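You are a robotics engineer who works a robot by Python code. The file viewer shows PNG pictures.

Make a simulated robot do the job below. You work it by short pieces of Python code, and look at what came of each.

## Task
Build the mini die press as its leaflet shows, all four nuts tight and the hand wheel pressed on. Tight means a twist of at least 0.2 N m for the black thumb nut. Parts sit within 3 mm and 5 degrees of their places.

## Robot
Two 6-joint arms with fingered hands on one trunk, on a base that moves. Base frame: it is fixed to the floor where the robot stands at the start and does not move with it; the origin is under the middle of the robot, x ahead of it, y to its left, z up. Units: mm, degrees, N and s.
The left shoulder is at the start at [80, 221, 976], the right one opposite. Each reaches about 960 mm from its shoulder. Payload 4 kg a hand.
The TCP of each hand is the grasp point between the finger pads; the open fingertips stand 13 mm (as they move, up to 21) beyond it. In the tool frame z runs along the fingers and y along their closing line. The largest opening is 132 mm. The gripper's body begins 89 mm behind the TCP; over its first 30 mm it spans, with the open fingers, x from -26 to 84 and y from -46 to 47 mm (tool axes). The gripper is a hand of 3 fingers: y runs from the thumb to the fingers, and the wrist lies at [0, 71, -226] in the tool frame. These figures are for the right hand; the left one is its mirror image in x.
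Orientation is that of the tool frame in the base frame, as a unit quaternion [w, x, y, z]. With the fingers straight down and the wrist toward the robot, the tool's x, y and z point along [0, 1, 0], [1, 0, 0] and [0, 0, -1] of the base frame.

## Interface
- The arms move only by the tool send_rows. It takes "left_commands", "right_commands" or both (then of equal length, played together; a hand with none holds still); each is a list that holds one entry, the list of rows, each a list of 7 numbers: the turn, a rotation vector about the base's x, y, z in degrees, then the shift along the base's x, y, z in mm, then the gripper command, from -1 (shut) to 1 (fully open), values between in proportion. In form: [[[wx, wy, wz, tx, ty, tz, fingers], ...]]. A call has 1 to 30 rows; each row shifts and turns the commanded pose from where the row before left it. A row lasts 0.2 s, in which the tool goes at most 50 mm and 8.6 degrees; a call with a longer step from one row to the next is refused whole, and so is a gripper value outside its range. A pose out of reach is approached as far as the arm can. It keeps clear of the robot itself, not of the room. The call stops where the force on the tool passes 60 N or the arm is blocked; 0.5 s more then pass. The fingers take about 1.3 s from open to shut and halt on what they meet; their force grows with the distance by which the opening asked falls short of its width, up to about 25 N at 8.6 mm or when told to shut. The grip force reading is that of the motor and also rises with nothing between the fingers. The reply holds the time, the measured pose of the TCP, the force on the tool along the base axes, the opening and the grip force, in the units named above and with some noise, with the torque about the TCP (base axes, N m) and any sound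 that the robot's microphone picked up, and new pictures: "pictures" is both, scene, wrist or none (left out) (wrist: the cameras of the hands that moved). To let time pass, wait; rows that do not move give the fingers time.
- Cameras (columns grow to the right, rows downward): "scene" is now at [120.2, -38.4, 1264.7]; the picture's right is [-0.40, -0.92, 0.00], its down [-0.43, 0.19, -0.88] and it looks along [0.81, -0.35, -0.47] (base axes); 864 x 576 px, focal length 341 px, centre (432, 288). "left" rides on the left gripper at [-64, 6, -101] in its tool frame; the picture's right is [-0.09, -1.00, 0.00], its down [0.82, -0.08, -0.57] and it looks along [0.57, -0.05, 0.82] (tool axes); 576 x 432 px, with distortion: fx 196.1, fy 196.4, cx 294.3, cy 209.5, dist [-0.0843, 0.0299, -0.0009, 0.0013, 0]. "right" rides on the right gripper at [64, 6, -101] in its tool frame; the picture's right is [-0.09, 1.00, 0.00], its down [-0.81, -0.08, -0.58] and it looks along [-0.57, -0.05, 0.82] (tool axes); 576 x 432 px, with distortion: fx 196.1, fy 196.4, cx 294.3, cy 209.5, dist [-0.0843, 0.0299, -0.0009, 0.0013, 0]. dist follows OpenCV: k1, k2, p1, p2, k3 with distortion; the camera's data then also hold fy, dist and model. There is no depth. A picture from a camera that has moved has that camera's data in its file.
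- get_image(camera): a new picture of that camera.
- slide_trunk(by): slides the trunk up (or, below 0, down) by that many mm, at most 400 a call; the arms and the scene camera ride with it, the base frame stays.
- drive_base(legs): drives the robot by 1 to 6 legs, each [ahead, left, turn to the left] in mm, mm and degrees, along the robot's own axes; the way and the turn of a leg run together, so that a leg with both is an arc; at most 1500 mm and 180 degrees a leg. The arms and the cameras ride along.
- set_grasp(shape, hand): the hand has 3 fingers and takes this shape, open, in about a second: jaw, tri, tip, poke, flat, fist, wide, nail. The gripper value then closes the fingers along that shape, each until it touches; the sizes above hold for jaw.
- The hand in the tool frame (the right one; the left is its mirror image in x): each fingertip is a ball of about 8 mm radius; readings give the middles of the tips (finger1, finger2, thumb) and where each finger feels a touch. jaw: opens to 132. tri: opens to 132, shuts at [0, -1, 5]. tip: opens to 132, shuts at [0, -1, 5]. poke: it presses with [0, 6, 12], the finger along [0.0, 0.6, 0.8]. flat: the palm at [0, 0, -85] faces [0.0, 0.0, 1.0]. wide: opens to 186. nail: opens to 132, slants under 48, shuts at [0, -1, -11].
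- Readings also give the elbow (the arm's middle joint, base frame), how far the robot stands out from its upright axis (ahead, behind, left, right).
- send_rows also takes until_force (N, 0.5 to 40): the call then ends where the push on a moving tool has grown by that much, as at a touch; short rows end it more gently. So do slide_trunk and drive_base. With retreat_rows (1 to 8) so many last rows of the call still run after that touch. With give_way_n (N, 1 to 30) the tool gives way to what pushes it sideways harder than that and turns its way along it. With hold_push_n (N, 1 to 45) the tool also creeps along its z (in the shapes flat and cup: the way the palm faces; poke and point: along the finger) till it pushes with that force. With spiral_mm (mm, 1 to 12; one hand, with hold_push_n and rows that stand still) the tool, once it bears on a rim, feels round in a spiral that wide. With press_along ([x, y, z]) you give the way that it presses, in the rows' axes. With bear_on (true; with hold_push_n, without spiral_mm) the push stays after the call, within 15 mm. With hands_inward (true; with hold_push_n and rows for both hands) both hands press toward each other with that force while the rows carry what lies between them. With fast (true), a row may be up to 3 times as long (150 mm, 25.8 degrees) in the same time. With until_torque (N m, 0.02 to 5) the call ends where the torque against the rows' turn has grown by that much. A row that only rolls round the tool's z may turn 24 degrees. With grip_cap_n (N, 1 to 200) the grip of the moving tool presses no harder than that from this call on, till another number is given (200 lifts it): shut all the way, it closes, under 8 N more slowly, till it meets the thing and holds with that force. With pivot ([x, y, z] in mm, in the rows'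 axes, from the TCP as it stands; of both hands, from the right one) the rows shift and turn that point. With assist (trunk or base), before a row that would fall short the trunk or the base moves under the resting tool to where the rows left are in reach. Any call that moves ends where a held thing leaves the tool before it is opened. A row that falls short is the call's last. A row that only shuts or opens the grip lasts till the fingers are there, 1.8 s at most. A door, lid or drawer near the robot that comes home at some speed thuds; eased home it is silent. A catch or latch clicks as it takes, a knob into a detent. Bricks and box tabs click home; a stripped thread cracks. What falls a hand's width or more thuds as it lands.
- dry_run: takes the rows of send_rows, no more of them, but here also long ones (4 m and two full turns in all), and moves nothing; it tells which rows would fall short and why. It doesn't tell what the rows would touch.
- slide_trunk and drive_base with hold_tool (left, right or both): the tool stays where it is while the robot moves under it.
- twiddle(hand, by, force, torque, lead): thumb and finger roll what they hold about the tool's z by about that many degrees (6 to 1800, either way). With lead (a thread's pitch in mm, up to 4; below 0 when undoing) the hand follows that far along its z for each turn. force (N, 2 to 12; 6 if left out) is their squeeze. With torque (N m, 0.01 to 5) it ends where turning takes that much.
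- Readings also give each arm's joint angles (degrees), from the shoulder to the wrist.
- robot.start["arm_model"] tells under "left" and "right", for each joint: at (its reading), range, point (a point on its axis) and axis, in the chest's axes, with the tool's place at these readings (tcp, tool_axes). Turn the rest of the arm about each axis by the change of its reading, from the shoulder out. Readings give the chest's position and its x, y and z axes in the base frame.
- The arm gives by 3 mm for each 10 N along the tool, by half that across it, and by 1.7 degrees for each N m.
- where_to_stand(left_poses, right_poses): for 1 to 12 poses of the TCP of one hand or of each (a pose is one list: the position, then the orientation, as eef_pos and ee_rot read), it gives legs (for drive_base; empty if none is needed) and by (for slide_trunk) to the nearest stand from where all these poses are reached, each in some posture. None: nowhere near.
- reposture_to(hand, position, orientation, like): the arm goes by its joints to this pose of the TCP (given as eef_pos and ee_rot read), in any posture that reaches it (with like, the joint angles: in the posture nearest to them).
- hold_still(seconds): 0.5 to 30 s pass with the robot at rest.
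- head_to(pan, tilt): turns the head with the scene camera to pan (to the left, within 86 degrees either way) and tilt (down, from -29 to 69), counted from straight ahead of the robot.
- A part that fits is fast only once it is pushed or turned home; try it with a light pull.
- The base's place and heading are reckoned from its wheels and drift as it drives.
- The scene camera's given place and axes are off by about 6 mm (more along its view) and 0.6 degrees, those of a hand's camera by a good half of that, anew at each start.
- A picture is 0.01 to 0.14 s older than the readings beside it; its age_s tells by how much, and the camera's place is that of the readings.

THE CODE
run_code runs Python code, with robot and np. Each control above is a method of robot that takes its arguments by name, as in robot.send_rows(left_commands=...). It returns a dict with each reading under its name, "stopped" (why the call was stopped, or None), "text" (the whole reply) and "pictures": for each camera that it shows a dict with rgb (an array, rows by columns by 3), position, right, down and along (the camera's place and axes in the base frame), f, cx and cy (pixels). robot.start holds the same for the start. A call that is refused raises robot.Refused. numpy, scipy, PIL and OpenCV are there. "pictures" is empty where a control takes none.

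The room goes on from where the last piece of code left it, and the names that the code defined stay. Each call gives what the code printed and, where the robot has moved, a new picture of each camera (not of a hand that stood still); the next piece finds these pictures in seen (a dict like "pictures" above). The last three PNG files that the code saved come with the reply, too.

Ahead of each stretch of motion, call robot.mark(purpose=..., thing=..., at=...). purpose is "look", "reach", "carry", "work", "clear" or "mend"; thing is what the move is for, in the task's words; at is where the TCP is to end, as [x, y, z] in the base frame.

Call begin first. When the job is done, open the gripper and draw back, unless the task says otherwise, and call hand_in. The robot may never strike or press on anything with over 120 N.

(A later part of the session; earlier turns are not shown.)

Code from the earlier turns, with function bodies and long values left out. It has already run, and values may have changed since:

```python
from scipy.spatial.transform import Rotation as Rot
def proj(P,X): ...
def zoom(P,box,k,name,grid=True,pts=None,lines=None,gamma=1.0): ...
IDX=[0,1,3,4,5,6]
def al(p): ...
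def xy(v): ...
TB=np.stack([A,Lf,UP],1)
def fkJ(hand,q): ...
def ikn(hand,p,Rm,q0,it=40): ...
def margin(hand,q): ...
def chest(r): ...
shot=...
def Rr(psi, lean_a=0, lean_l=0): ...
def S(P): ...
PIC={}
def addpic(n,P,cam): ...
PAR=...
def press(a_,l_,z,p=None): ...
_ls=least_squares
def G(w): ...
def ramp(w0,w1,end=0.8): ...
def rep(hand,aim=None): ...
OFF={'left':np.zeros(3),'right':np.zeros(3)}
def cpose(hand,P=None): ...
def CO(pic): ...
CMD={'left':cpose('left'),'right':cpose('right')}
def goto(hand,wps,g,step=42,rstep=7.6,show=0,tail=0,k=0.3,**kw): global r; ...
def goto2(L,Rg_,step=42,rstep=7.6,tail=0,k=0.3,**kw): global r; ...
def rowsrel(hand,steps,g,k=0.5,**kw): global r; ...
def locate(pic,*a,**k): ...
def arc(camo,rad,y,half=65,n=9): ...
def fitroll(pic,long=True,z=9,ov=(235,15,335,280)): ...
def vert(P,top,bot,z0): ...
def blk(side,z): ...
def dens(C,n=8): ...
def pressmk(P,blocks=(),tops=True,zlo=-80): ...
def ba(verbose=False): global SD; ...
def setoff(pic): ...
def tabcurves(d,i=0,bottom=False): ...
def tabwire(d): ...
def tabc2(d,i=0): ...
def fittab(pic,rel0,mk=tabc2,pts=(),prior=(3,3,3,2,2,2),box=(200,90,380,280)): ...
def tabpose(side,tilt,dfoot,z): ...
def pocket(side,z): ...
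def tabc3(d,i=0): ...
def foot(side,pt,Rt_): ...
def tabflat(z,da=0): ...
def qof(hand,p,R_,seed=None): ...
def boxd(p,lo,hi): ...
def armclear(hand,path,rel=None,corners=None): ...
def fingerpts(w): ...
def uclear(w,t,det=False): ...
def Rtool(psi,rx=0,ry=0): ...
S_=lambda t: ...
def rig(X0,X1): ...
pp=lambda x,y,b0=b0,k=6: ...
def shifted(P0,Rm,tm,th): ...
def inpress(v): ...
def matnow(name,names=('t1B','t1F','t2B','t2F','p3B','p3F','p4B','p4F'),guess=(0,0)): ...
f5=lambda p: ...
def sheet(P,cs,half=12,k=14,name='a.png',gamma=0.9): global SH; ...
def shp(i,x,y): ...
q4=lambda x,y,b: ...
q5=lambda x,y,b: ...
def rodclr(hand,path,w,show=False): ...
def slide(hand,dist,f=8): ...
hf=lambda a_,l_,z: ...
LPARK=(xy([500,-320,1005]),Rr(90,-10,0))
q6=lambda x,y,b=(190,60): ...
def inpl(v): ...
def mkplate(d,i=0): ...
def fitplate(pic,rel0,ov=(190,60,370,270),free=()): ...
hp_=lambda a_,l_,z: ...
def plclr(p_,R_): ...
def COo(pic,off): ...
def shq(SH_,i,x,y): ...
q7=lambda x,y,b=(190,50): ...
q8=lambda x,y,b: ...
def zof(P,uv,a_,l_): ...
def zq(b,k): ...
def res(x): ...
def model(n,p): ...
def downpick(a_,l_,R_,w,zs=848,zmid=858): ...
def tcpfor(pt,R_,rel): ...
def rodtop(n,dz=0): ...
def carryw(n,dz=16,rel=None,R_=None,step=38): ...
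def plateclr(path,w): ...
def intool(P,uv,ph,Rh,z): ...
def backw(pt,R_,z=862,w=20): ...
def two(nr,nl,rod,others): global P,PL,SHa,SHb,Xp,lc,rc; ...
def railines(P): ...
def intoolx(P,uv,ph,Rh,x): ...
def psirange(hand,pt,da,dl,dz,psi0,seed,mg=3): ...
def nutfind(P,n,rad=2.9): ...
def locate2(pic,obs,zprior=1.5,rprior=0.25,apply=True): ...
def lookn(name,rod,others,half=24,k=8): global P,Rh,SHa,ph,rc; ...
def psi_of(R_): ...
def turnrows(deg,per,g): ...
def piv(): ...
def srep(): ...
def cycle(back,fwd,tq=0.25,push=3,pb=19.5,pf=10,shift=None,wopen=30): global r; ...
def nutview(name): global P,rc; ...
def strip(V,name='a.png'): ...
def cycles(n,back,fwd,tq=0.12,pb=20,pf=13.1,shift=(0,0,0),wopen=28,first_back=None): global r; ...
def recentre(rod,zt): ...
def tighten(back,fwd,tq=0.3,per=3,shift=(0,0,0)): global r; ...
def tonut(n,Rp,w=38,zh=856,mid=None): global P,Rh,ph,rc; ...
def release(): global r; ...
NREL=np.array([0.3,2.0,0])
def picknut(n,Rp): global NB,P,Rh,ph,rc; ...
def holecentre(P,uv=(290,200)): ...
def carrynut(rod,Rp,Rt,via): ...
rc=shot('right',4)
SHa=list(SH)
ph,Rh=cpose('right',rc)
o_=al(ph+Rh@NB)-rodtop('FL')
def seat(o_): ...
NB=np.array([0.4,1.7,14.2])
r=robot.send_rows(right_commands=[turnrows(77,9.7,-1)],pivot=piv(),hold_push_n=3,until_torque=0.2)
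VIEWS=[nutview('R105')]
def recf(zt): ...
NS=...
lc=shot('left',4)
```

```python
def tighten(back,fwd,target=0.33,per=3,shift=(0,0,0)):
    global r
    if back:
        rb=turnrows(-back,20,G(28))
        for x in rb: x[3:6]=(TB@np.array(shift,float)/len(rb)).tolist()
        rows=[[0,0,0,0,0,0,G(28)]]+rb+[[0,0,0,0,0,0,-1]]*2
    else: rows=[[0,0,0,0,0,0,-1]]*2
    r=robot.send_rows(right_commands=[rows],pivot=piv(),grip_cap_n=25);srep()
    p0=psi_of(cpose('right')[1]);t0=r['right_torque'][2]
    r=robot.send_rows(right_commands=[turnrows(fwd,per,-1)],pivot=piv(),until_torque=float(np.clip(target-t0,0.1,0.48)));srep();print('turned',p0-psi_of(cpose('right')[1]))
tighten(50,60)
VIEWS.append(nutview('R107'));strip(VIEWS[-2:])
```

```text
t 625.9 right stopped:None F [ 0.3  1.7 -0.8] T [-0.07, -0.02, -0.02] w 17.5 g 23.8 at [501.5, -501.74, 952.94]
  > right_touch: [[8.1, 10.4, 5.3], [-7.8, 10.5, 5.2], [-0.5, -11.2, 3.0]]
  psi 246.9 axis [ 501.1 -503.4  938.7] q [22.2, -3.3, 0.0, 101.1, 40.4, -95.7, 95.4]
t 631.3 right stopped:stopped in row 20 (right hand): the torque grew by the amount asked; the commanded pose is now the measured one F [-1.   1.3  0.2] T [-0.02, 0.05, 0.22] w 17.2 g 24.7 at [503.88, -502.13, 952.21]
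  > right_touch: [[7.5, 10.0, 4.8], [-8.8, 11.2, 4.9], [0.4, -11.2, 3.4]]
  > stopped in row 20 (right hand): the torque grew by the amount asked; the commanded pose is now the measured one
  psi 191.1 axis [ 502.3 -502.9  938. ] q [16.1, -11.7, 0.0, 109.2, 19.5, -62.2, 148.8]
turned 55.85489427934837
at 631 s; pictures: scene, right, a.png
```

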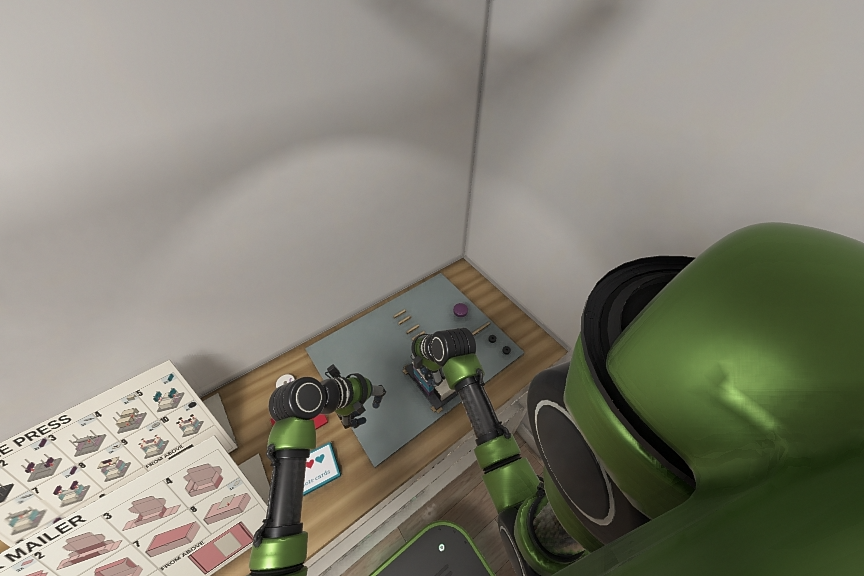

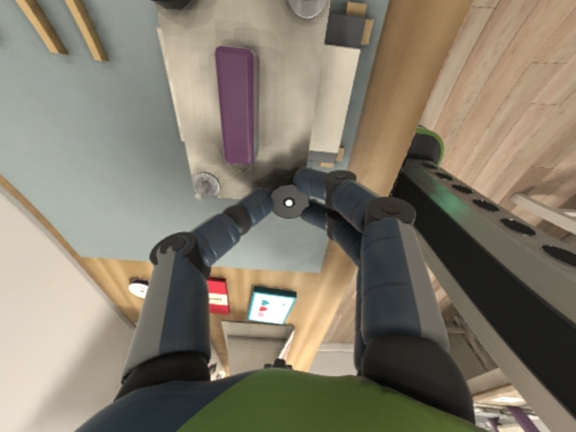

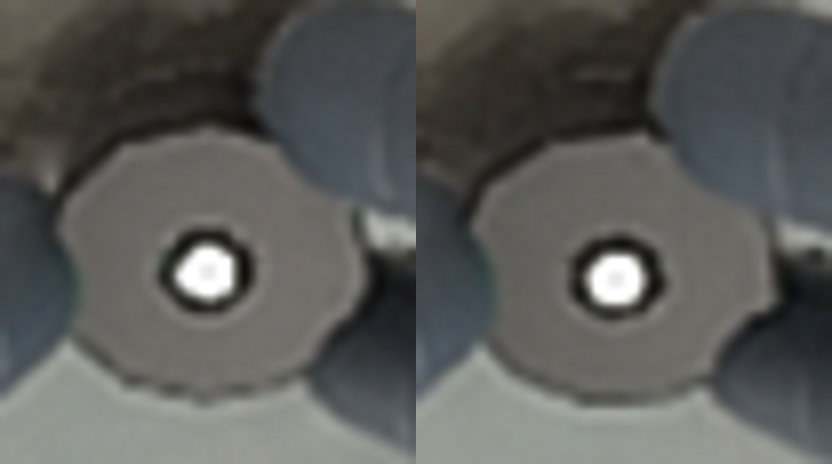

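```python
r=robot.send_rows(right_commands=[turnrows(6.5,2.2,-1)],pivot=piv(),until_torque=0.2);srep()
VIEWS.append(nutview('R108'));strip(VIEWS[-3:])
```

```text
t 632.4 right stopped:None F [-0.6 -1.3 -0.4] T [0.03, 0.08, 0.43] w 17.5 g 24.9 at [503.64, -503.06, 951.46]
  > right_touch: [[7.7, 10.9, 3.7], [-9.2, 10.6, 5.3], [0.5, -11.5, 3.1]]
  psi 184.6 axis [ 501.9 -503.7  937.3] q [14.7, -12.1, 0.0, 109.5, 14.2, -59.9, 157.3]
at 632 s; pictures: scene, right, a.png
```

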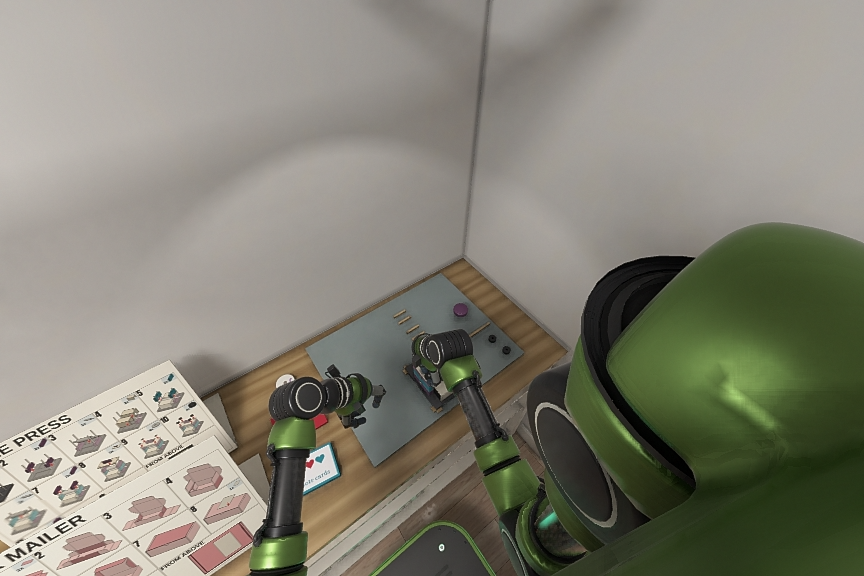

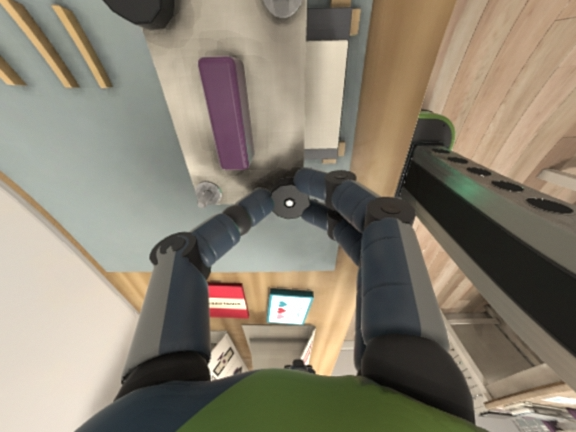

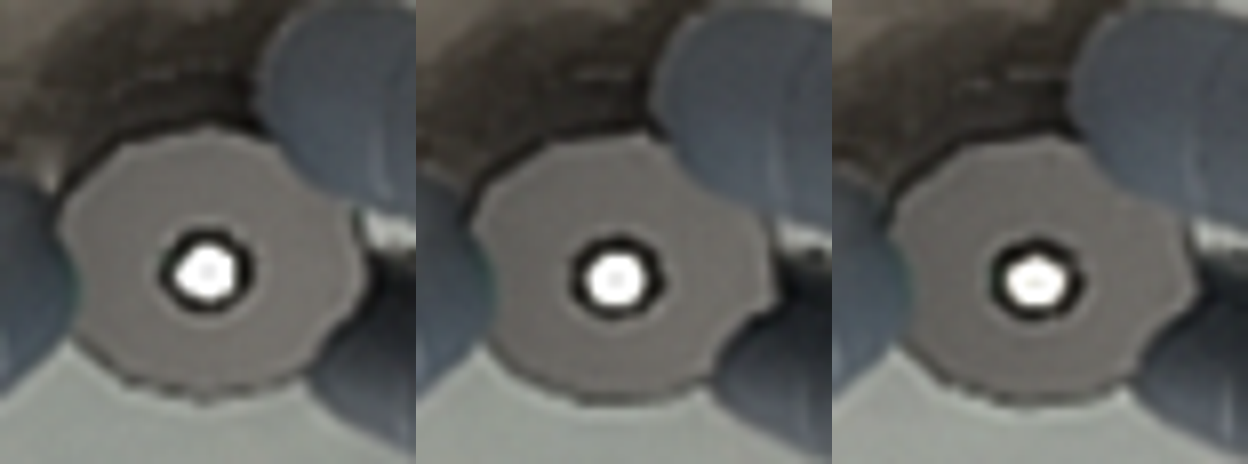

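```python
c0,Rc0=chest(r);print(al(c0))
def allik(hand,p,R_,da=0,dl=0,dz=0):
    c=c0+xy([da,dl,dz]);out=[]
    for j5,j6,j7 in((30,-70,120),(-30,-70,-120),(30,-70,0),(-30,-70,0),(150,70,30),(-150,70,-30),(90,60,90),(-90,60,-90)):
        q,e,ps=ikn(hand,Rc0.T@(xy(p)-c),Rc0.T@R_,np.array([25 if hand=='right' else -35,10,0,90,j5,j6,j7.__float__()]),120)
        for j in(4,6): q[j]=(q[j]+180)%360-180
        q[5]=(q[5]+180)%360-180
        if e<1 and q[3]>0 and not any(np.abs(q-o[0]).max()<2 for o in out): out.append((q,margin(hand,q),al(Rc0@ps[2]+c),al(Rc0@ps[4]+c)))
    return out
def showik(name,hand,p,R_,**k):
    print(name.ljust(14),' | '.join('%s m%.0f'%(o[0][IDX].round().astype(int).tolist(),o[1]) for o in allik(hand,p,R_,**k)),[ (o[2].round().tolist(),o[3].round().tolist()) for o in allik(hand,p,R_,**k)[:1]])
for dl,dz in((0,0),(0,-150),(-200,0),(-200,-150)):
    print('--- dl',dl,'dz',dz)
    k=dict(dl=dl,dz=dz)
    for ps_ in(115,135): showik('n2 %d'%ps_,'right',[530,-776,844],Rr(ps_),**k);showik('n4 %d'%ps_,'right',[472,-783,844],Rr(ps_),**k)
    for ps_ in(150,180,210,240,270): showik('wpick %d'%ps_,'right',[677,-757,856],Rr(ps_)@Rot.from_rotvec([0,np.radians(45),0]).as_matrix(),**k)
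    for la in(35,45,55): showik('wplace %d'%la,'right',[531,-645,868],Rr(180,la),**k)
    showik('wplace0','right',[531,-645,868],Rr(0,45),**k)
Rt=Rr(180)@Rot.from_rotvec([0,np.radians(45),0]).as_matrix();print(TB.T@Rt,TB.T@Rr(180,-45))
```

```text
[  64.1 -208.4 1548.1]
--- dl 0 dz 0
n2 115         [38, 16, 59, -26, -41, -138] m34 | [38, 16, 59, 154, 41, 42] m10 [([249.0, -514.0, 1197.0], [500.0, -712.0, 1070.0])]
n4 115         [44, 8, 69, -21, -41, -148] m24 | [44, 8, 69, 159, 41, 32] m5 [([208.0, -494.0, 1183.0], [442.0, -719.0, 1070.0])]
n2 135         [41, 14, 61, -4, -35, -174] m-2 | [41, 14, 61, 176, 35, 6] m-12 [([239.0, -515.0, 1194.0], [480.0, -726.0, 1070.0])]
n4 135         [47, 8, 70, 2, -37, 176] m-4 | [47, 8, 70, -178, 37, -4] m-14 [([201.0, -494.0, 1182.0], [422.0, -733.0, 1070.0])]
wpick 150       []
wpick 180       []
wpick 210      [29, 21, 40, 71, -17, 41] m38 | [29, 21, 40, -109, 17, -139] m33 [([291.0, -515.0, 1213.0], [536.0, -654.0, 1016.0])]
wpick 240      [40, 29, 28, 73, -50, 14] m26 | [40, 29, 28, -107, 50, -166] m6 [([303.0, -568.0, 1237.0], [503.0, -738.0, 1016.0])]
wpick 270       []
wplace 35      [47, 20, 50, 55, -71, 126] m44 | [47, 20, 50, -125, 71, -54] m39 [([252.0, -549.0, 1208.0], [460.0, -774.0, 1053.0])]
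wplace 45      [49, 31, 25, 62, -72, 118] m23 | [49, 31, 25, -118, 72, -62] m23 [([289.0, -603.0, 1248.0], [460.0, -804.0, 1028.0])]
wplace 55       []
wplace0         []
--- dl 0 dz -150
n2 115         [38, 12, 90, -19, -66, -151] m21 | [38, 12, 90, 161, 66, 29] m3 [([231.0, -500.0, 1039.0], [500.0, -712.0, 1070.0])]
n4 115         [44, 6, 97, -15, -66, -157] m15 | [44, 6, 97, 165, 66, 23] m-1 [([196.0, -482.0, 1029.0], [442.0, -719.0, 1070.0])]
n2 135         [41, 11, 91, -3, -62, -176] m-4 | [41, 11, 91, 177, 62, 4] m-13 [([222.0, -500.0, 1037.0], [480.0, -726.0, 1070.0])]
n4 135         [47, 5, 98, 2, -63, 178] m-6 | [47, 5, 98, -178, 63, -2] m-14 [([190.0, -482.0, 1028.0], [422.0, -733.0, 1070.0])]
wpick 150      [15, 35, 46, -57, -55, -159] m13 | [15, 35, 45, 123, 55, 21] m41 [([377.0, -495.0, 1111.0], [695.0, -583.0, 1016.0])]
wpick 180      [20, 18, 72, -28, -38, 157] m15 | [20, 18, 72, 152, 38, -23] m12 [([285.0, -481.0, 1053.0], [606.0, -597.0, 1016.0])]
wpick 210      [29, 11, 81, 26, -40, 91] m66 | [29, 11, 81, -154, 40, -89] m10 [([238.0, -484.0, 1038.0], [536.0, -654.0, 1016.0])]
wpick 240      [40, 15, 76, 53, -66, 51] m49 | [40, 15, 76, -127, 66, -129] m37 [([243.0, -516.0, 1046.0], [503.0, -739.0, 1016.0])]
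wpick 270      [46, 28, 56, 57, -93, 25] m22 | [46, 28, 56, -123, 93, -155] m17 [([286.0, -583.0, 1086.0], [517.0, -828.0, 1016.0])]
wplace 35      [47, 14, 84, 50, -89, 149] m23 | [47, 14, 84, -130, 89, -31] m26 [([227.0, -522.0, 1043.0], [460.0, -774.0, 1053.0])]
wplace 45      [49, 18, 75, 57, -91, 149] m23 | [49, 18, 75, -123, 91, -31] m24 [([238.0, -543.0, 1052.0], [460.0, -804.0, 1028.0])]
wplace 55      [51, 22, 63, 63, -93, 149] m22 | [51, 22, 63, -117, 93, -31] m22 [([250.0, -566.0, 1064.0], [460.0, -830.0, 997.0])]
wplace0        [39, 39, 40, 1, -136, -56] m-21 | [39, 39, 40, -179, 136, 124] m-21 [([347.0, -597.0, 1131.0], [602.0, -805.0, 1028.0])]
--- dl -200 dz 0
n2 115         [13, 0, 78, -37, -58, -114] m57 | [13, 0, 78, 143, 58, 66] m21 [([180.0, -638.0, 1173.0], [500.0, -712.0, 1070.0])]
n4 115         [16, -8, 87, -36, -56, -117] m55 | [16, -8, 87, 144, 56, 63] m20 [([127.0, -625.0, 1172.0], [442.0, -719.0, 1070.0])]
n2 135         [16, -2, 81, -26, -46, -138] m34 | [16, -2, 81, 154, 46, 42] m10 [([164.0, -636.0, 1172.0], [480.0, -726.0, 1070.0])]
n4 135         [20, -10, 89, -23, -44, -144] m28 | [20, -10, 89, 157, 44, 36] m7 [([114.0, -619.0, 1172.0], [422.0, -733.0, 1070.0])]
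wpick 150       []
wpick 180      [-4, 25, 34, -75, -37, -138] m32 | [-4, 25, 34, 105, 37, 42] m32 [([333.0, -616.0, 1224.0], [606.0, -598.0, 1016.0])]
wpick 210      [3, 9, 58, -29, -11, 155] m17 | [3, 9, 58, 151, 11, -26] m13 [([236.0, -635.0, 1184.0], [536.0, -654.0, 1016.0])]
wpick 240      [16, 6, 62, 64, -34, 42] m60 | [16, 6, 62, -116, 34, -138] m34 [([214.0, -651.0, 1179.0], [503.0, -739.0, 1016.0])]
wpick 270      [27, 15, 50, 63, -67, 17] m48 | [27, 15, 50, -117, 67, -163] m9 [([258.0, -691.0, 1195.0], [517.0, -828.0, 1016.0])]
wplace 35      [24, -2, 78, 52, -57, 146] m26 | [24, -2, 78, -128, 57, -34] m36 [([167.0, -641.0, 1172.0], [460.0, -774.0, 1053.0])]
wplace 45      [28, 2, 69, 62, -62, 141] m31 | [28, 2, 69, -118, 62, -39] m46 [([188.0, -655.0, 1175.0], [460.0, -805.0, 1028.0])]
wplace 55      [32, 7, 57, 71, -68, 137] m35 | [32, 7, 57, -109, 68, -43] m47 [([214.0, -675.0, 1181.0], [460.0, -830.0, 997.0])]
wplace0        [20, 32, 25, 17, -111, -40] m4 | [20, 32, 25, -163, 111, 140] m1 [([356.0, -711.0, 1249.0], [602.0, -805.0, 1028.0])]
--- dl -200 dz -150
n2 115         [13, -2, 106, -31, -79, -129] m36 | [13, -2, 106, 149, 79, 51] m15 [([168.0, -636.0, 1022.0], [500.0, -712.0, 1070.0])]
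n4 115         [16, -10, 114, -30, -77, -132] m33 | [16, -10, 114, 150, 77, 48] m14 [([116.0, -622.0, 1022.0], [442.0, -719.0, 1070.0])]
n2 135         [16, -4, 108, -20, -69, -150] m22 | [16, -4, 108, 160, 69, 30] m4 [([152.0, -633.0, 1021.0], [480.0, -726.0, 1070.0])]
n4 135         [20, -12, 116, -17, -68, -154] m18 | [20, -12, 116, 163, 68, 26] m1 [([102.0, -615.0, 1024.0], [422.0, -733.0, 1070.0])]
wpick 150      [-5, 30, 53, -58, -74, -150] m22 | [-5, 30, 53, 122, 74, 30] m41 [([361.0, -611.0, 1093.0], [696.0, -584.0, 1016.0])]
wpick 180      [-4, 13, 79, -46, -54, -178] m-6 | [-4, 13, 79, 134, 54, 2] m30 [([264.0, -621.0, 1042.0], [606.0, -597.0, 1016.0])]
wpick 210      [3, 2, 93, -9, -38, 133] m39 | [3, 2, 93, 171, 38, -47] m-7 [([193.0, -633.0, 1025.0], [536.0, -654.0, 1016.0])]
wpick 240      [16, -1, 96, 40, -51, 73] m51 | [16, -1, 96, -140, 51, -107] m24 [([174.0, -639.0, 1023.0], [503.0, -739.0, 1016.0])]
wpick 270      [27, 7, 87, 56, -82, 43] m33 | [27, 7, 87, -124, 82, -137] m33 [([213.0, -667.0, 1030.0], [517.0, -828.0, 1016.0])]
wplace 35      [24, -5, 106, 44, -74, 167] m5 | [24, -5, 106, -136, 74, -13] m28 [([148.0, -633.0, 1021.0], [460.0, -774.0, 1053.0])]
wplace 45      [28, -3, 100, 54, -77, 165] m7 | [28, -3, 100, -126, 77, -15] m38 [([159.0, -639.0, 1022.0], [460.0, -805.0, 1028.0])]
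wplace 55      [32, -1, 93, 63, -79, 164] m8 | [32, -1, 93, -117, 79, -16] m36 [([170.0, -647.0, 1023.0], [460.0, -830.0, 997.0])]
wplace0        [20, 18, 75, 29, -144, -23] m-29 | [20, 18, 75, -152, 145, 157] m-30 [([281.0, -683.0, 1052.0], [602.0, -805.0, 1028.0])]
[[-0.  -1.  -0. ]
 [-0.7  0.  -0.7]
 [ 0.7  0.  -0.7]] [[-0.  -1.   0. ]
 [-0.7  0.  -0.7]
 [ 0.7 -0.  -0.7]]
at 632 s; pictures: none, as the robot has not moved
```

```python
print(al(LPARK[0]) if not isinstance(LPARK,np.ndarray) else LPARK)
def qik(hand,p,R_,seed):
    c,Rc=chest(r);q,e,ps=ikn(hand,Rc.T@(xy(p)-c),Rc.T@R_,np.array(seed,float),120);assert e<1,e;return q
def sweep(hand,q0,q1,n=13):
    c,Rc=chest(r)
    for t in np.linspace(0,1,n):
        a,b,J,ps=fkJ(hand,q0+(q1-q0)*t);p=Rc@a+c;R_=Rc@b
        print('%.2f'%t,'tcp',al(p).round(),'cam',al(p+R_@[64,6,-101]).round(),'f',al(p+R_@[0,60,-45]).round(),'th',al(p+R_@[0,-60,-45]).round(),'wr',al(Rc@ps[4]+c).round())
q0=qik('right',[502,-515,995],Rr(184),r['right_joint angles']);q1=qik('right',[472,-770,950],Rr(112),[44,8,0,69,-21,-41,-148]);print(q0.round(),q1.round())
sweep('right',q0,q1)
```

```text
[ 500. -320. 1005.]
[ 17. -11.   0. 116.  15. -67. 157.] [  42.    4.    0.   92.  -19.  -60. -150.]
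0.00 tcp [ 502. -515.  995.] cam [ 500. -579. 1096.] f [ 442. -519. 1040.] th [ 562. -511. 1040.] wr [ 431. -520. 1221.]
0.08 tcp [ 511. -581.  996.] cam [ 524. -607. 1112.] f [ 453. -587. 1044.] th [ 565. -545. 1034.] wr [ 437. -533. 1216.]
0.17 tcp [ 528. -638. 1011.] cam [ 547. -621. 1128.] f [ 474. -645. 1063.] th [ 569. -579. 1031.] wr [ 441. -547. 1211.]
0.25 tcp [ 551. -682. 1033.] cam [ 567. -624. 1137.] f [ 503. -687. 1090.] th [ 572. -610. 1030.] wr [ 445. -562. 1207.]
0.33 tcp [ 577. -708. 1055.] cam [ 580. -620. 1135.] f [ 537. -709. 1118.] th [ 574. -638. 1029.] wr [ 448. -576. 1203.]
0.42 tcp [ 603. -719. 1070.] cam [ 584. -614. 1124.] f [ 570. -713. 1137.] th [ 575. -663. 1028.] wr [ 451. -591. 1198.]
0.50 tcp [ 623. -717. 1073.] cam [ 576. -611. 1103.] f [ 597. -701. 1142.] th [ 574. -686. 1025.] wr [ 452. -607. 1195.]
0.58 tcp [ 632. -709. 1063.] cam [ 558. -617. 1078.] f [ 613. -683. 1130.] th [ 570. -707. 1021.] wr [ 453. -623. 1191.]
0.67 tcp [ 627. -702. 1040.] cam [ 530. -633. 1054.] f [ 611. -665. 1104.] th [ 562. -728. 1015.] wr [ 453. -639. 1188.]
0.75 tcp [ 606. -701. 1011.] cam [ 496. -661. 1036.] f [ 592. -656. 1069.] th [ 550. -750. 1008.] wr [ 453. -655. 1184.]
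0.83 tcp [ 571. -711.  981.] cam [ 462. -699. 1030.] f [ 555. -660. 1033.] th [ 534. -774. 1001.] wr [ 451. -671. 1181.]
0.92 tcp [ 524. -735.  959.] cam [ 432. -743. 1035.] f [ 505. -680. 1006.] th [ 515. -799.  997.] wr [ 449. -688. 1178.]
1.00 tcp [ 472. -770.  950.] cam [ 410. -788. 1051.] f [ 449. -714.  995.] th [ 494. -826.  995.] wr [ 446. -704. 1176.]
at 632 s; pictures: none, as the robot has not moved
```

```python
release()
CMD['right']=cpose('right');CMD['left']=cpose('left');a0=al(CMD['right'][0]);l0=al(CMD['left'][0])
goto2(([(xy(l0+[0,55,4]),CMD['left'][1])],G(27)),([(xy(a0+[0,-1,20]),CMD['right'][1]),(xy([502,-514,988]),Rr(185))],G(28),0,16),step=24)
n4=model('n4',PAR);Rp=Rr(112);tg=tcpfor([n4[0],n4[1],925],Rp,NREL)
robot.mark(purpose='reach',thing='thumb nut',at=(tg[0]-[0,0,81]).tolist())
q1=qik('right',al(tg[0]),Rp,[44,8,0,69,-21,-41,-148]);print(q1.round())
quat=lambda R_:(lambda q:[float(q[3]),float(q[0]),float(q[1]),float(q[2])])(Rot.from_matrix(R_).as_quat())
def repost(hand,p,R_,like):
    global r
    pc,Rc_=cpose(hand);pr=np.array(r[hand+'_eef_pos']);q=r[hand+'_ee_rot'];Rr_=Rot.from_quat([q[1],q[2],q[3],q[0]]).as_matrix()
    Rt=R_@Rc_.T@Rr_
    r=robot.reposture_to(hand=hand,position=(p-(pc-pr)).tolist(),orientation=quat(Rt),like=[float(x) for x in like]);rep(hand,(p,R_));print(r[hand+'_joint angles']);CMD[hand]=cpose(hand)
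repost('right',tg[0],Rp,q1)
```

```text
t 633.8 right stopped:None F [0.1 1.  0.5] T [0.01, 0.04, 0.0] w 25.5 g 0.1 at [504.27, -504.24, 952.5]
t 635.8 left stopped:None F [ 0.9  0.2 -0.1] T [-0.03, 0.02, 0.0] w 26.9 g 0.0 at [498.83, -265.27, 1002.6] err [-0.44, -0.7, 1.17] rot [-0.12, -0.07, 0.09]
t 635.8 right stopped:None F [-0.2  0.6  0.2] T [0.01, -0.01, -0.02] w 27.4 g 0.1 at [501.21, -512.54, 986.95] err [-0.79, 1.46, -1.05] rot [0.29, 0.07, -0.21]
[  43.    6.    0.   85.  -19.  -56. -150.]
t 642.1 right stopped:None F [ 0.4  0.8 -0.4] T [0.0, 0.0, -0.03] w 27.4 g 0.0 at [472.29, -787.76, 925.26] err [-0.43, -2.74, 0.26] rot [0.02, -0.11, -0.07]
[43.5, 6.0, 0.0, 86.1, -18.4, -55.9, -150.4]
at 642 s; pictures: scene, right, left
```

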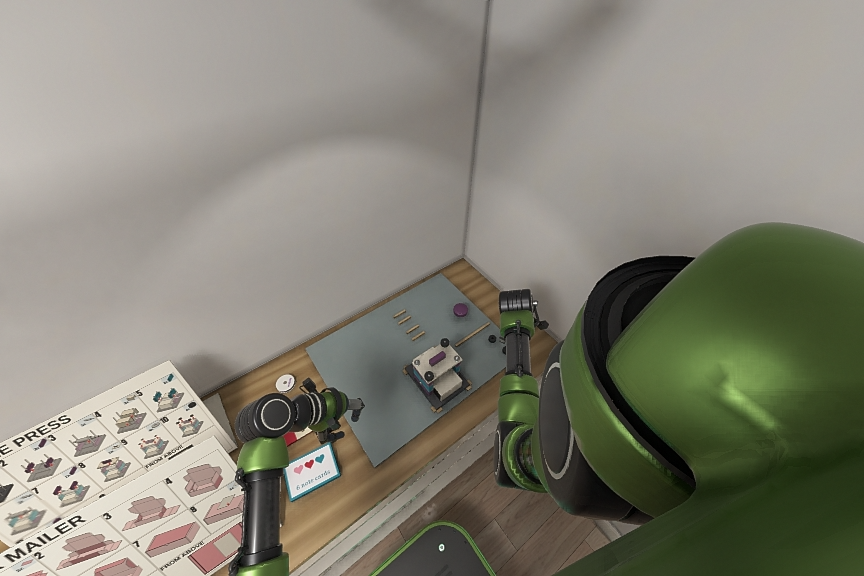

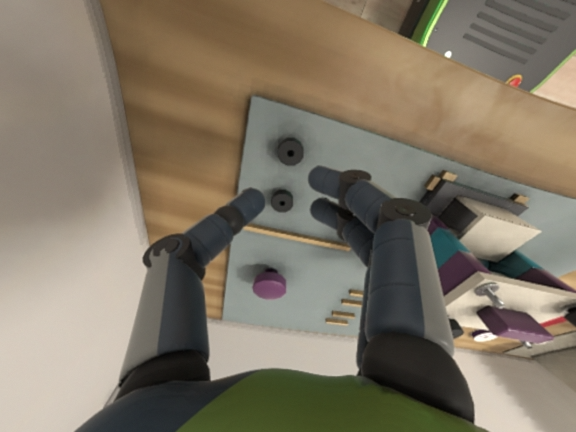

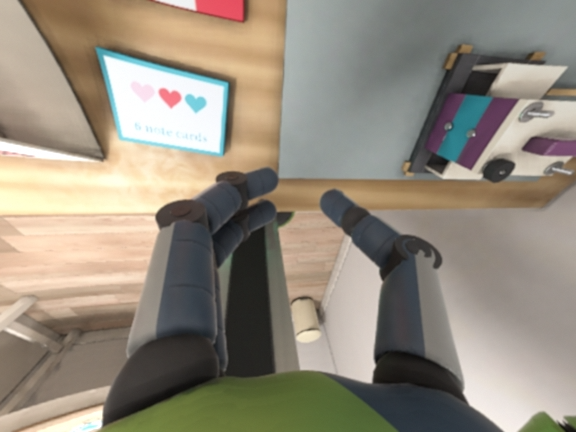

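```python
rc=shot('right',4);addpic('R109',rc,'right');P=CO('R109')
ex=[nutfind(P,n) for n in('n4','n2')];print(ex,[proj(P,xy(model(n,PAR)))[0] for n in('n4','n2')])
P=locate('R109',[],extra=ex,zprior=1.5);CMD['right']=cpose('right')
goto('right',[tcpfor([n4[0],n4[1],880],Rp,NREL),tcpfor([n4[0],n4[1],856],Rp,NREL)],ramp(28,38,0.6),step=22,k=0.7)
rc=shot('right',4);addpic('R110',rc,'right');P=CO('R110');ph,Rh=cpose('right',rc)
ex=[nutfind(P,n) for n in('n4','n2')];print(ex)
zoom(S(rc),(210,130,370,290),6,'a.png',pts=[e[1:] for e in ex]+[proj(P,ph+Rh@np.array(t_))[0] for t_ in r['right_fingertips']],gamma=0.6)
P=locate('R110',[],extra=ex,zprior=1.5);ph,Rh=cpose('right',rc);print(Rh.T@(xy(n4)-ph))
```

```text
[('n4', np.float64(290.1780684104628), np.float64(152.93883299798793)), ('n2', np.float64(281.8419458003703), np.float64(202.90725467093083))] [array([293.8, 155.6]), array([285.1, 205.5])]
locate R109 d [1.31, 4.1, 1.22] OFF [2.09, 2.15, 0.05] res [-0.0, -0.2, 0.1, 0.3]
rows 5 min margin 23 max joint step 4
t 643.6 right stopped:None F [-0.6 -0.4 -0.9] T [0.03, -0.0, -0.01] w 37.8 g 0.1 at [472.85, -782.76, 855.6] err [0.13, 2.26, -0.4] rot [0.28, -0.06, 0.03]
[('n4', np.float64(290.5521699819168), np.float64(189.79260397830018)), ('n2', np.float64(279.15070774354706), np.float64(250.29475437135721))]
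locate R110 d [0.39, -2.09, 0.4] OFF [2.49, 0.06, 0.45] res [-0.1, -0.1, 0.2, 0.1]
[ 0.9  2.  13.6]
at 644 s; pictures: scene, right, a.png
```

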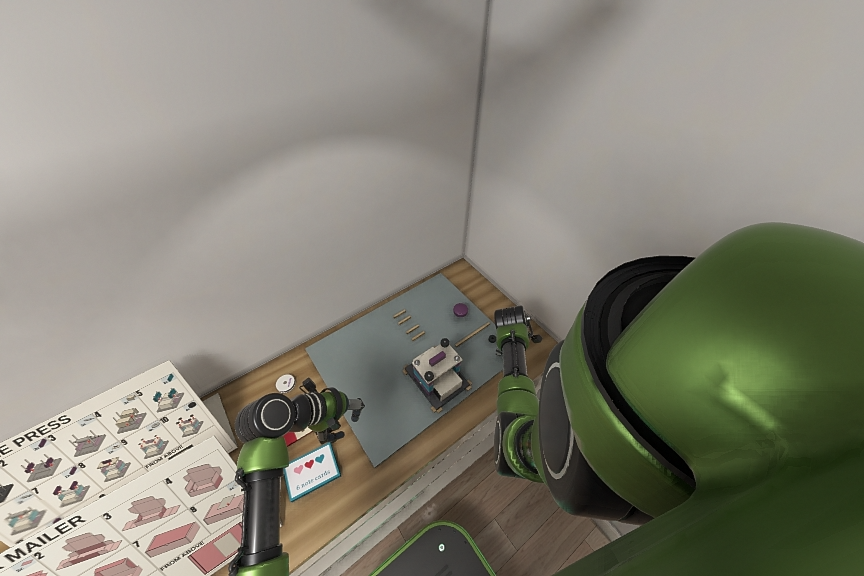

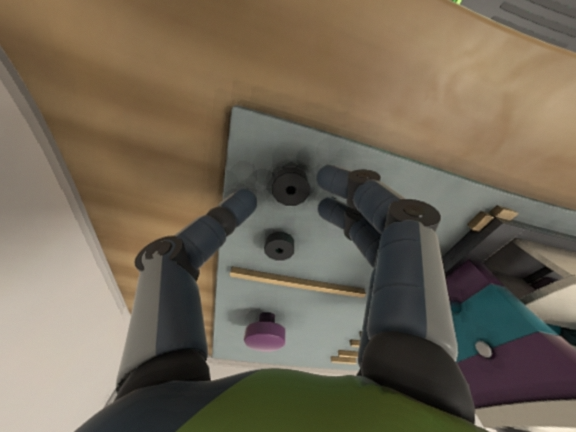

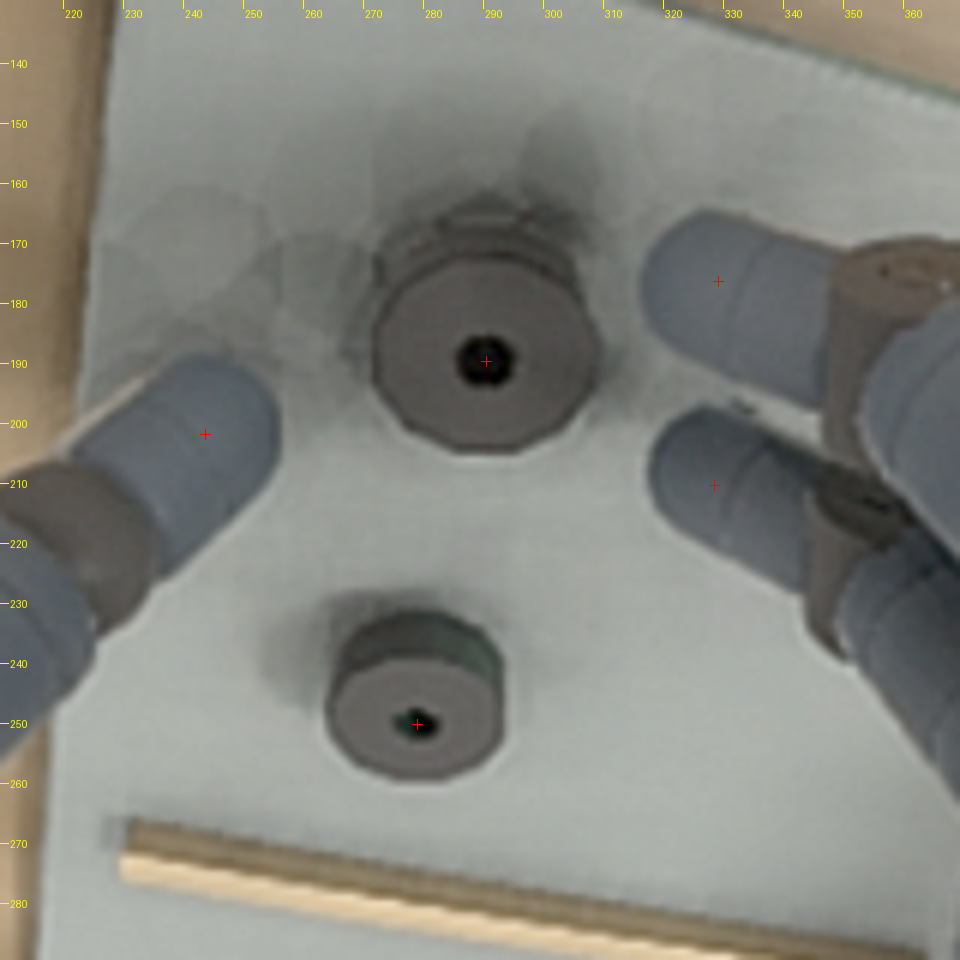

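```python
picknut('n4',Rp)
uv=holecentre(P);q_=intool(P,uv,ph,Rh,0.6);print(uv,q_);NB=q_+[0,0,13.6]
if 14<r['right_gripper_width']<23 and np.abs(q_[:2]-[0.8,1.8]).max()<2.5:
    carrynut('FR',Rp,Rr(143),[([480,-745,925],0.2),([493,-670,979],0.58)])
    rc=shot('right',4);addpic('R111',rc,'right');P=CO('R111');ph,Rh=cpose('right',rc);print(al(ph+Rh@NB)-rodtop('FR'))
    lc=shot('left',4);addpic('L60',lc,'left');PL=CO('L60')
    sheet(rc,[np.clip(proj(P,xy(rodtop(n)))[0],20,550) for n in('BL','BR','FL')]+[proj(P,xy(rodtop('FR',-15.1)))[0]],half=20,k=9,name='a.png',gamma=1.0);SHa=list(SH)
```

```text
[ -0.5  -0.2 -12. ]
t 645.0 right stopped:None F [-0.4  0.9  2. ] T [0.03, 0.01, 0.0] w 36.1 g 0.1 at [472.19, -785.21, 843.64] err [-0.53, -0.19, -0.06] rot [-0.07, 0.04, -0.07]
  > right_touch: [-, [-11.0, 25.4, 15.2], -]
t 646.0 right stopped:None F [-0.4  0.6  1.7] T [0.03, -0.01, 0.0] w 15.2 g 3.9 at [472.02, -785.08, 844.16]
  > right_touch: [[6.2, 11.3, 6.5], [-8.7, 14.2, 11.9], [0.4, -13.4, 6.6]]
  tips [[11.6, 15.7, 5.8], [-11.9, 17.1, 5.7], [0.3, -18.8, 5.0]]
[288.  201.3] [0.2 0.5 0.6]
rod clearance [129, 127, 120, 109, 97, 87, 79, 73, 64, 53, 37, 22, 13, 15, 15]
press clearance [110, 114, 109, 99, 89, 82, 77, 74, 63, 52, 40, 32, 30, 27, 22]
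rows 9 min margin 7 max joint step 8
t 648.3 right stopped:None F [ 0.9 -0.3  0.1] T [0.02, 0.02, 0.02] w 16.3 g 10.1 at [506.53, -601.52, 977.44] err [2.31, -1.64, 1.51] rot [-0.33, -0.07, 0.21]
  > right_touch: [[7.7, 11.2, 5.3], [-6.7, 11.7, 4.4], [0.8, -10.2, 4.9]]
[ 2.3 -1.7 10.5]
at 648 s; pictures: scene, right, a.png
```

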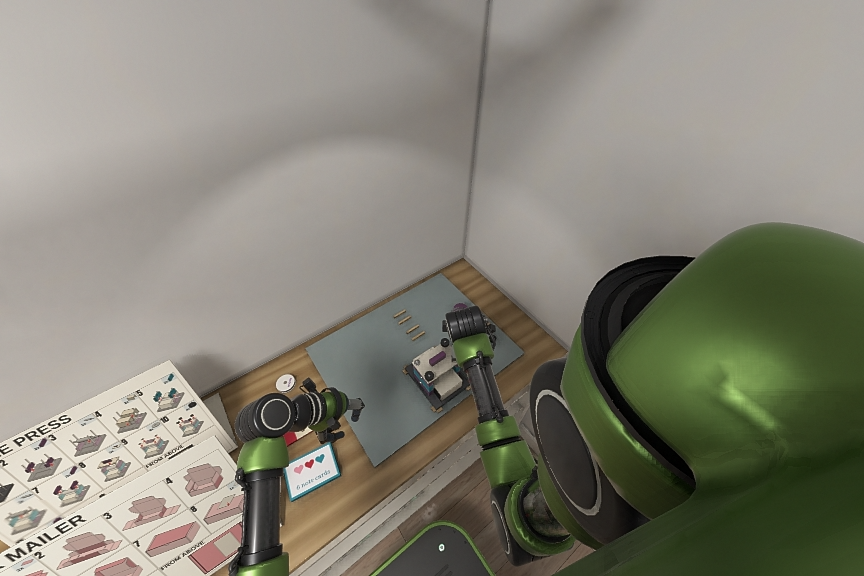

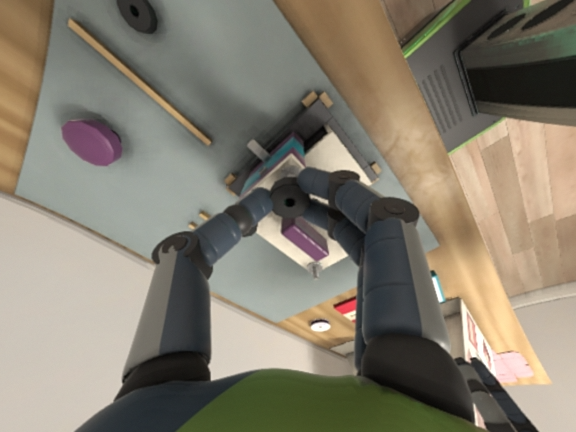

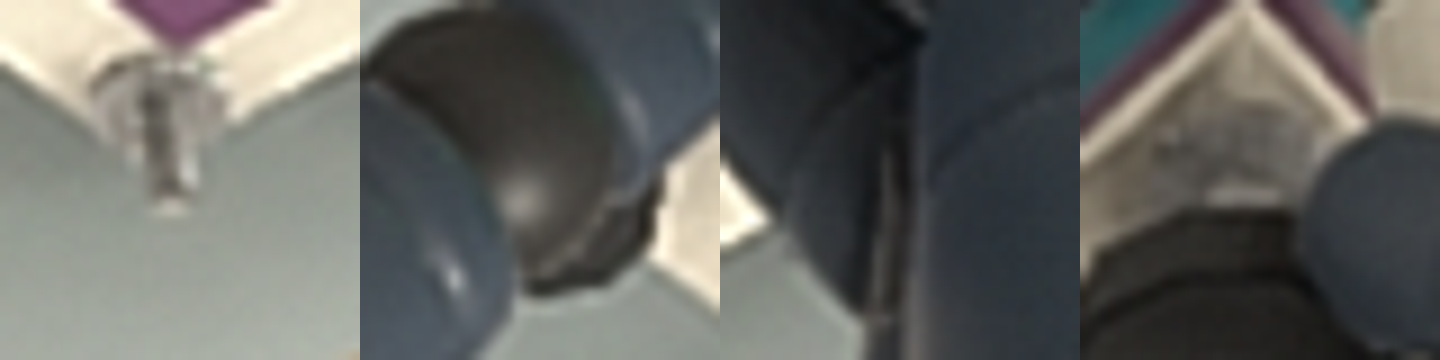

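```python
def ring(c,R_,rad,n=24): return [c+R_@[rad*np.cos(t),rad*np.sin(t),0] for t in np.linspace(0,2*np.pi,n+1)]
def platelines(P): return [proj(P,[xy(press(a_,l_,z_)) for a_,l_ in((-38,-60),(38,-60),(38,60),(-38,60),(-38,-60))]) for z_ in(936,)]+[proj(P,[xy(press(a_,l_,956.5)) for a_,l_ in((-7,-24.5),(7,-24.5),(7,24.5),(-7,24.5),(-7,-24.5))])]+[proj(P,ring(xy(rodtop(n,-15.1)),np.eye(3),9)) for n in('FR','BL')]
P=locate2('R111',[(rodtop('BL'),shq(SHa,0,170,205)),(rodtop('FR',-15.1),shq(SHa,3,1240,175)),(model('n2',PAR),nutfind(P,'n2')[1:] if False else (134,11.5))],zprior=1.5)
ph,Rh=cpose('right',rc);uv=holecentre(P);q_=intool(P,uv,ph,Rh,0.6);NB=q_+[0,0,13.6];o_=al(ph+Rh@NB)-rodtop('FR');print(q_,o_)
zoom(S(rc),(230,140,350,290),7,'a.png',lines=platelines(P)+[proj(P,ring(ph+Rh@q_,Rh,12.6)),proj(P,ring(ph+Rh@(q_+[0,0,9]),Rh,12.6))],gamma=0.8)
zoom(S(lc),(476,100,576,210),9,'b.png',pts=[proj(PL,xy(rodtop(n)))[0] for n in('BR','FR','BL','FL')]+[proj(PL,ph+Rh@q_)[0]],gamma=0.7)
```

```text
locate2 R111 d [-0.55, 2.53, -1.78] rot [-0.53, 0.36, -0.02] OFF [1.93, 2.59, -1.33] res [0.3, -0.4, -0.3, 0.5, 0.1, -0.1]
[0.5 2.2 0.6] [0.3 1.6 8.7]
at 648 s; pictures: a.png, b.png
```

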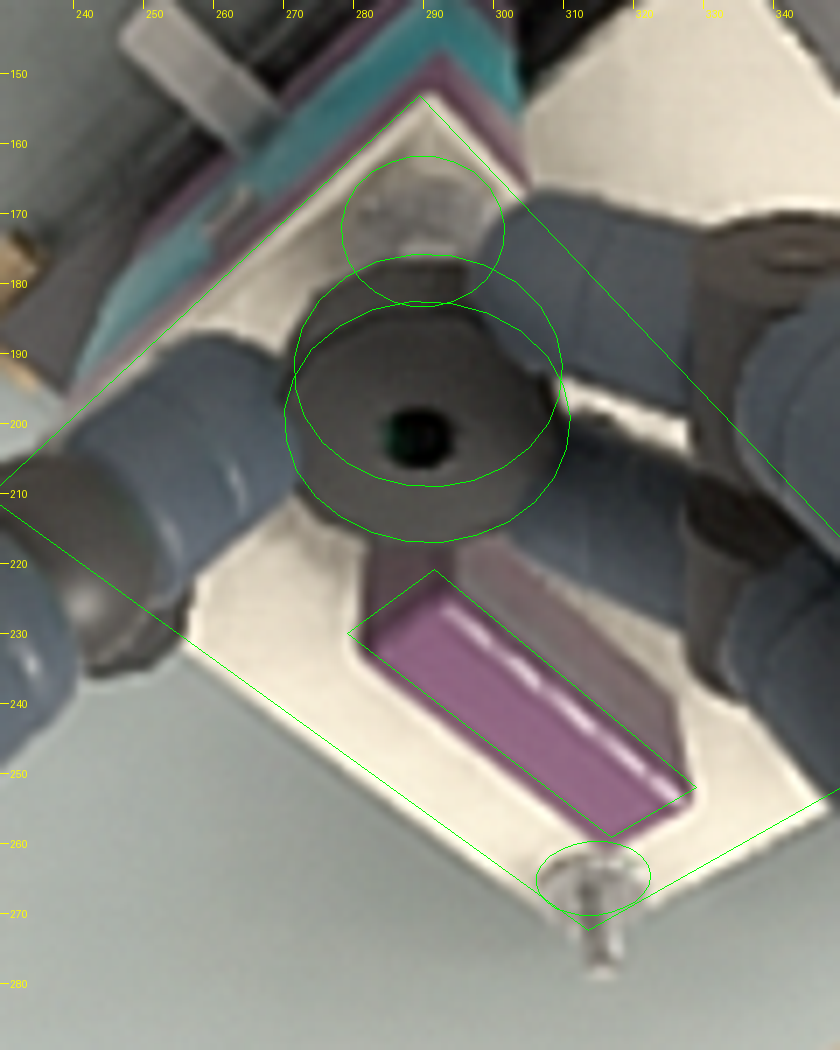

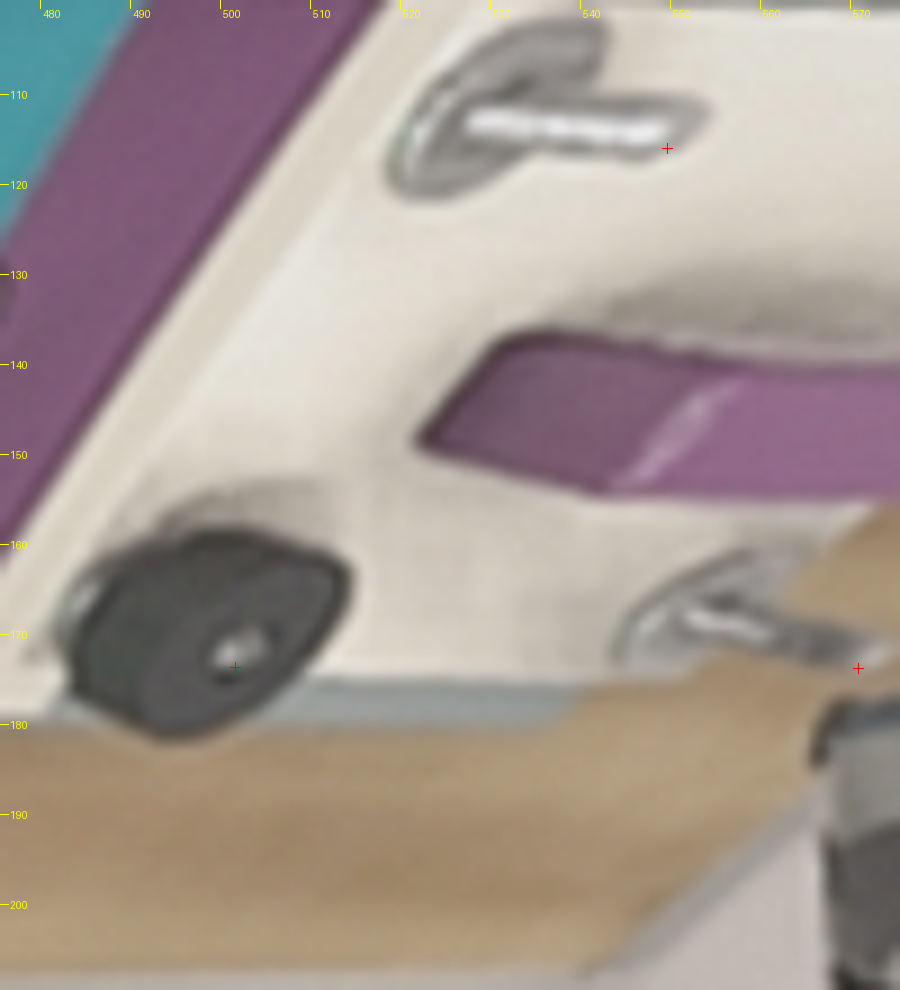

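```python
z_=zq((230,140),7)
def locate3(pic,obs,zprior=1.5,rprior=0.3):
    P0_,hand=PIC[pic];Pc=CO(pic);X=np.array([xy(o[0]) for o in obs]);U=np.array([o[1] for o in obs],float);ph,Rh=cpose(hand,P0_)
    def cam(t):
        Q=dict(Pc);dR=Rot.from_rotvec(np.radians(t[3:])).as_matrix();Q['position']=ph+t[:3]+dR@(Pc['position']-ph)
        for k in('right','down','along'):Q[k]=dR@Pc[k]
        return Q
    so=_ls(lambda t:np.r_[(proj(cam(t),X)-U).ravel()/0.35,t[:3]/np.array([3,3,zprior]),t[3:]/rprior],np.zeros(6),loss='soft_l1')
    OFF[hand]=OFF[hand]+so.x[:3];CMD[hand]=(CMD[hand][0]+so.x[:3],CMD[hand][1])
    print('locate3',pic,'d',al(so.x[:3]).round(2).tolist(),'rot',al(so.x[3:]).round(2).tolist(),'OFF',al(OFF[hand]).round(2).tolist(),'res',(so.fun[:-6]*0.35).round(1).tolist())
    return cam(so.x),ph+so.x[:3],Rot.from_rotvec(np.radians(so.x[3:])).as_matrix()@Rh
P,ph,Rh=locate3('R111',[(rodtop('BL'),z_(601,968)),(rodtop('FR',-15.1),z_(426,247)),(press(-38,-60,936),z_(430,122)),(rodtop('BL',-15.1),z_(596,884)),(model('n2',PAR),(134,11.5))])
q_=intool(P,z_(418,438),ph,Rh,0.3);NB=q_+[0,0,13.6];o_=al(ph+Rh@NB)-rodtop('FR');print(q_,o_)
zoom(S(rc),(230,140,350,290),7,'a.png',lines=platelines(P)+[proj(P,ring(ph+Rh@q_,Rh,12.6)),proj(P,ring(ph+Rh@(q_+[0,0,9]),Rh,12.6))],gamma=0.8)
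zoom(S(rc),(110,0,170,45),14,'b.png',pts=proj(P,xy(model('n2',PAR))),gamma=0.6)
```

```text
locate3 R111 d [-1.15, -2.2, 0.44] rot [0.09, -0.06, 0.12] OFF [0.78, 0.39, -0.88] res [0.3, -0.2, 0.4, 0.6, -0.6, -0.9, -0.2, 0.3, 0.0, 0.0]
[-0.2  1.3  0.3] [ 0.3 -0.6  9.5]
at 648 s; pictures: a.png, b.png
```

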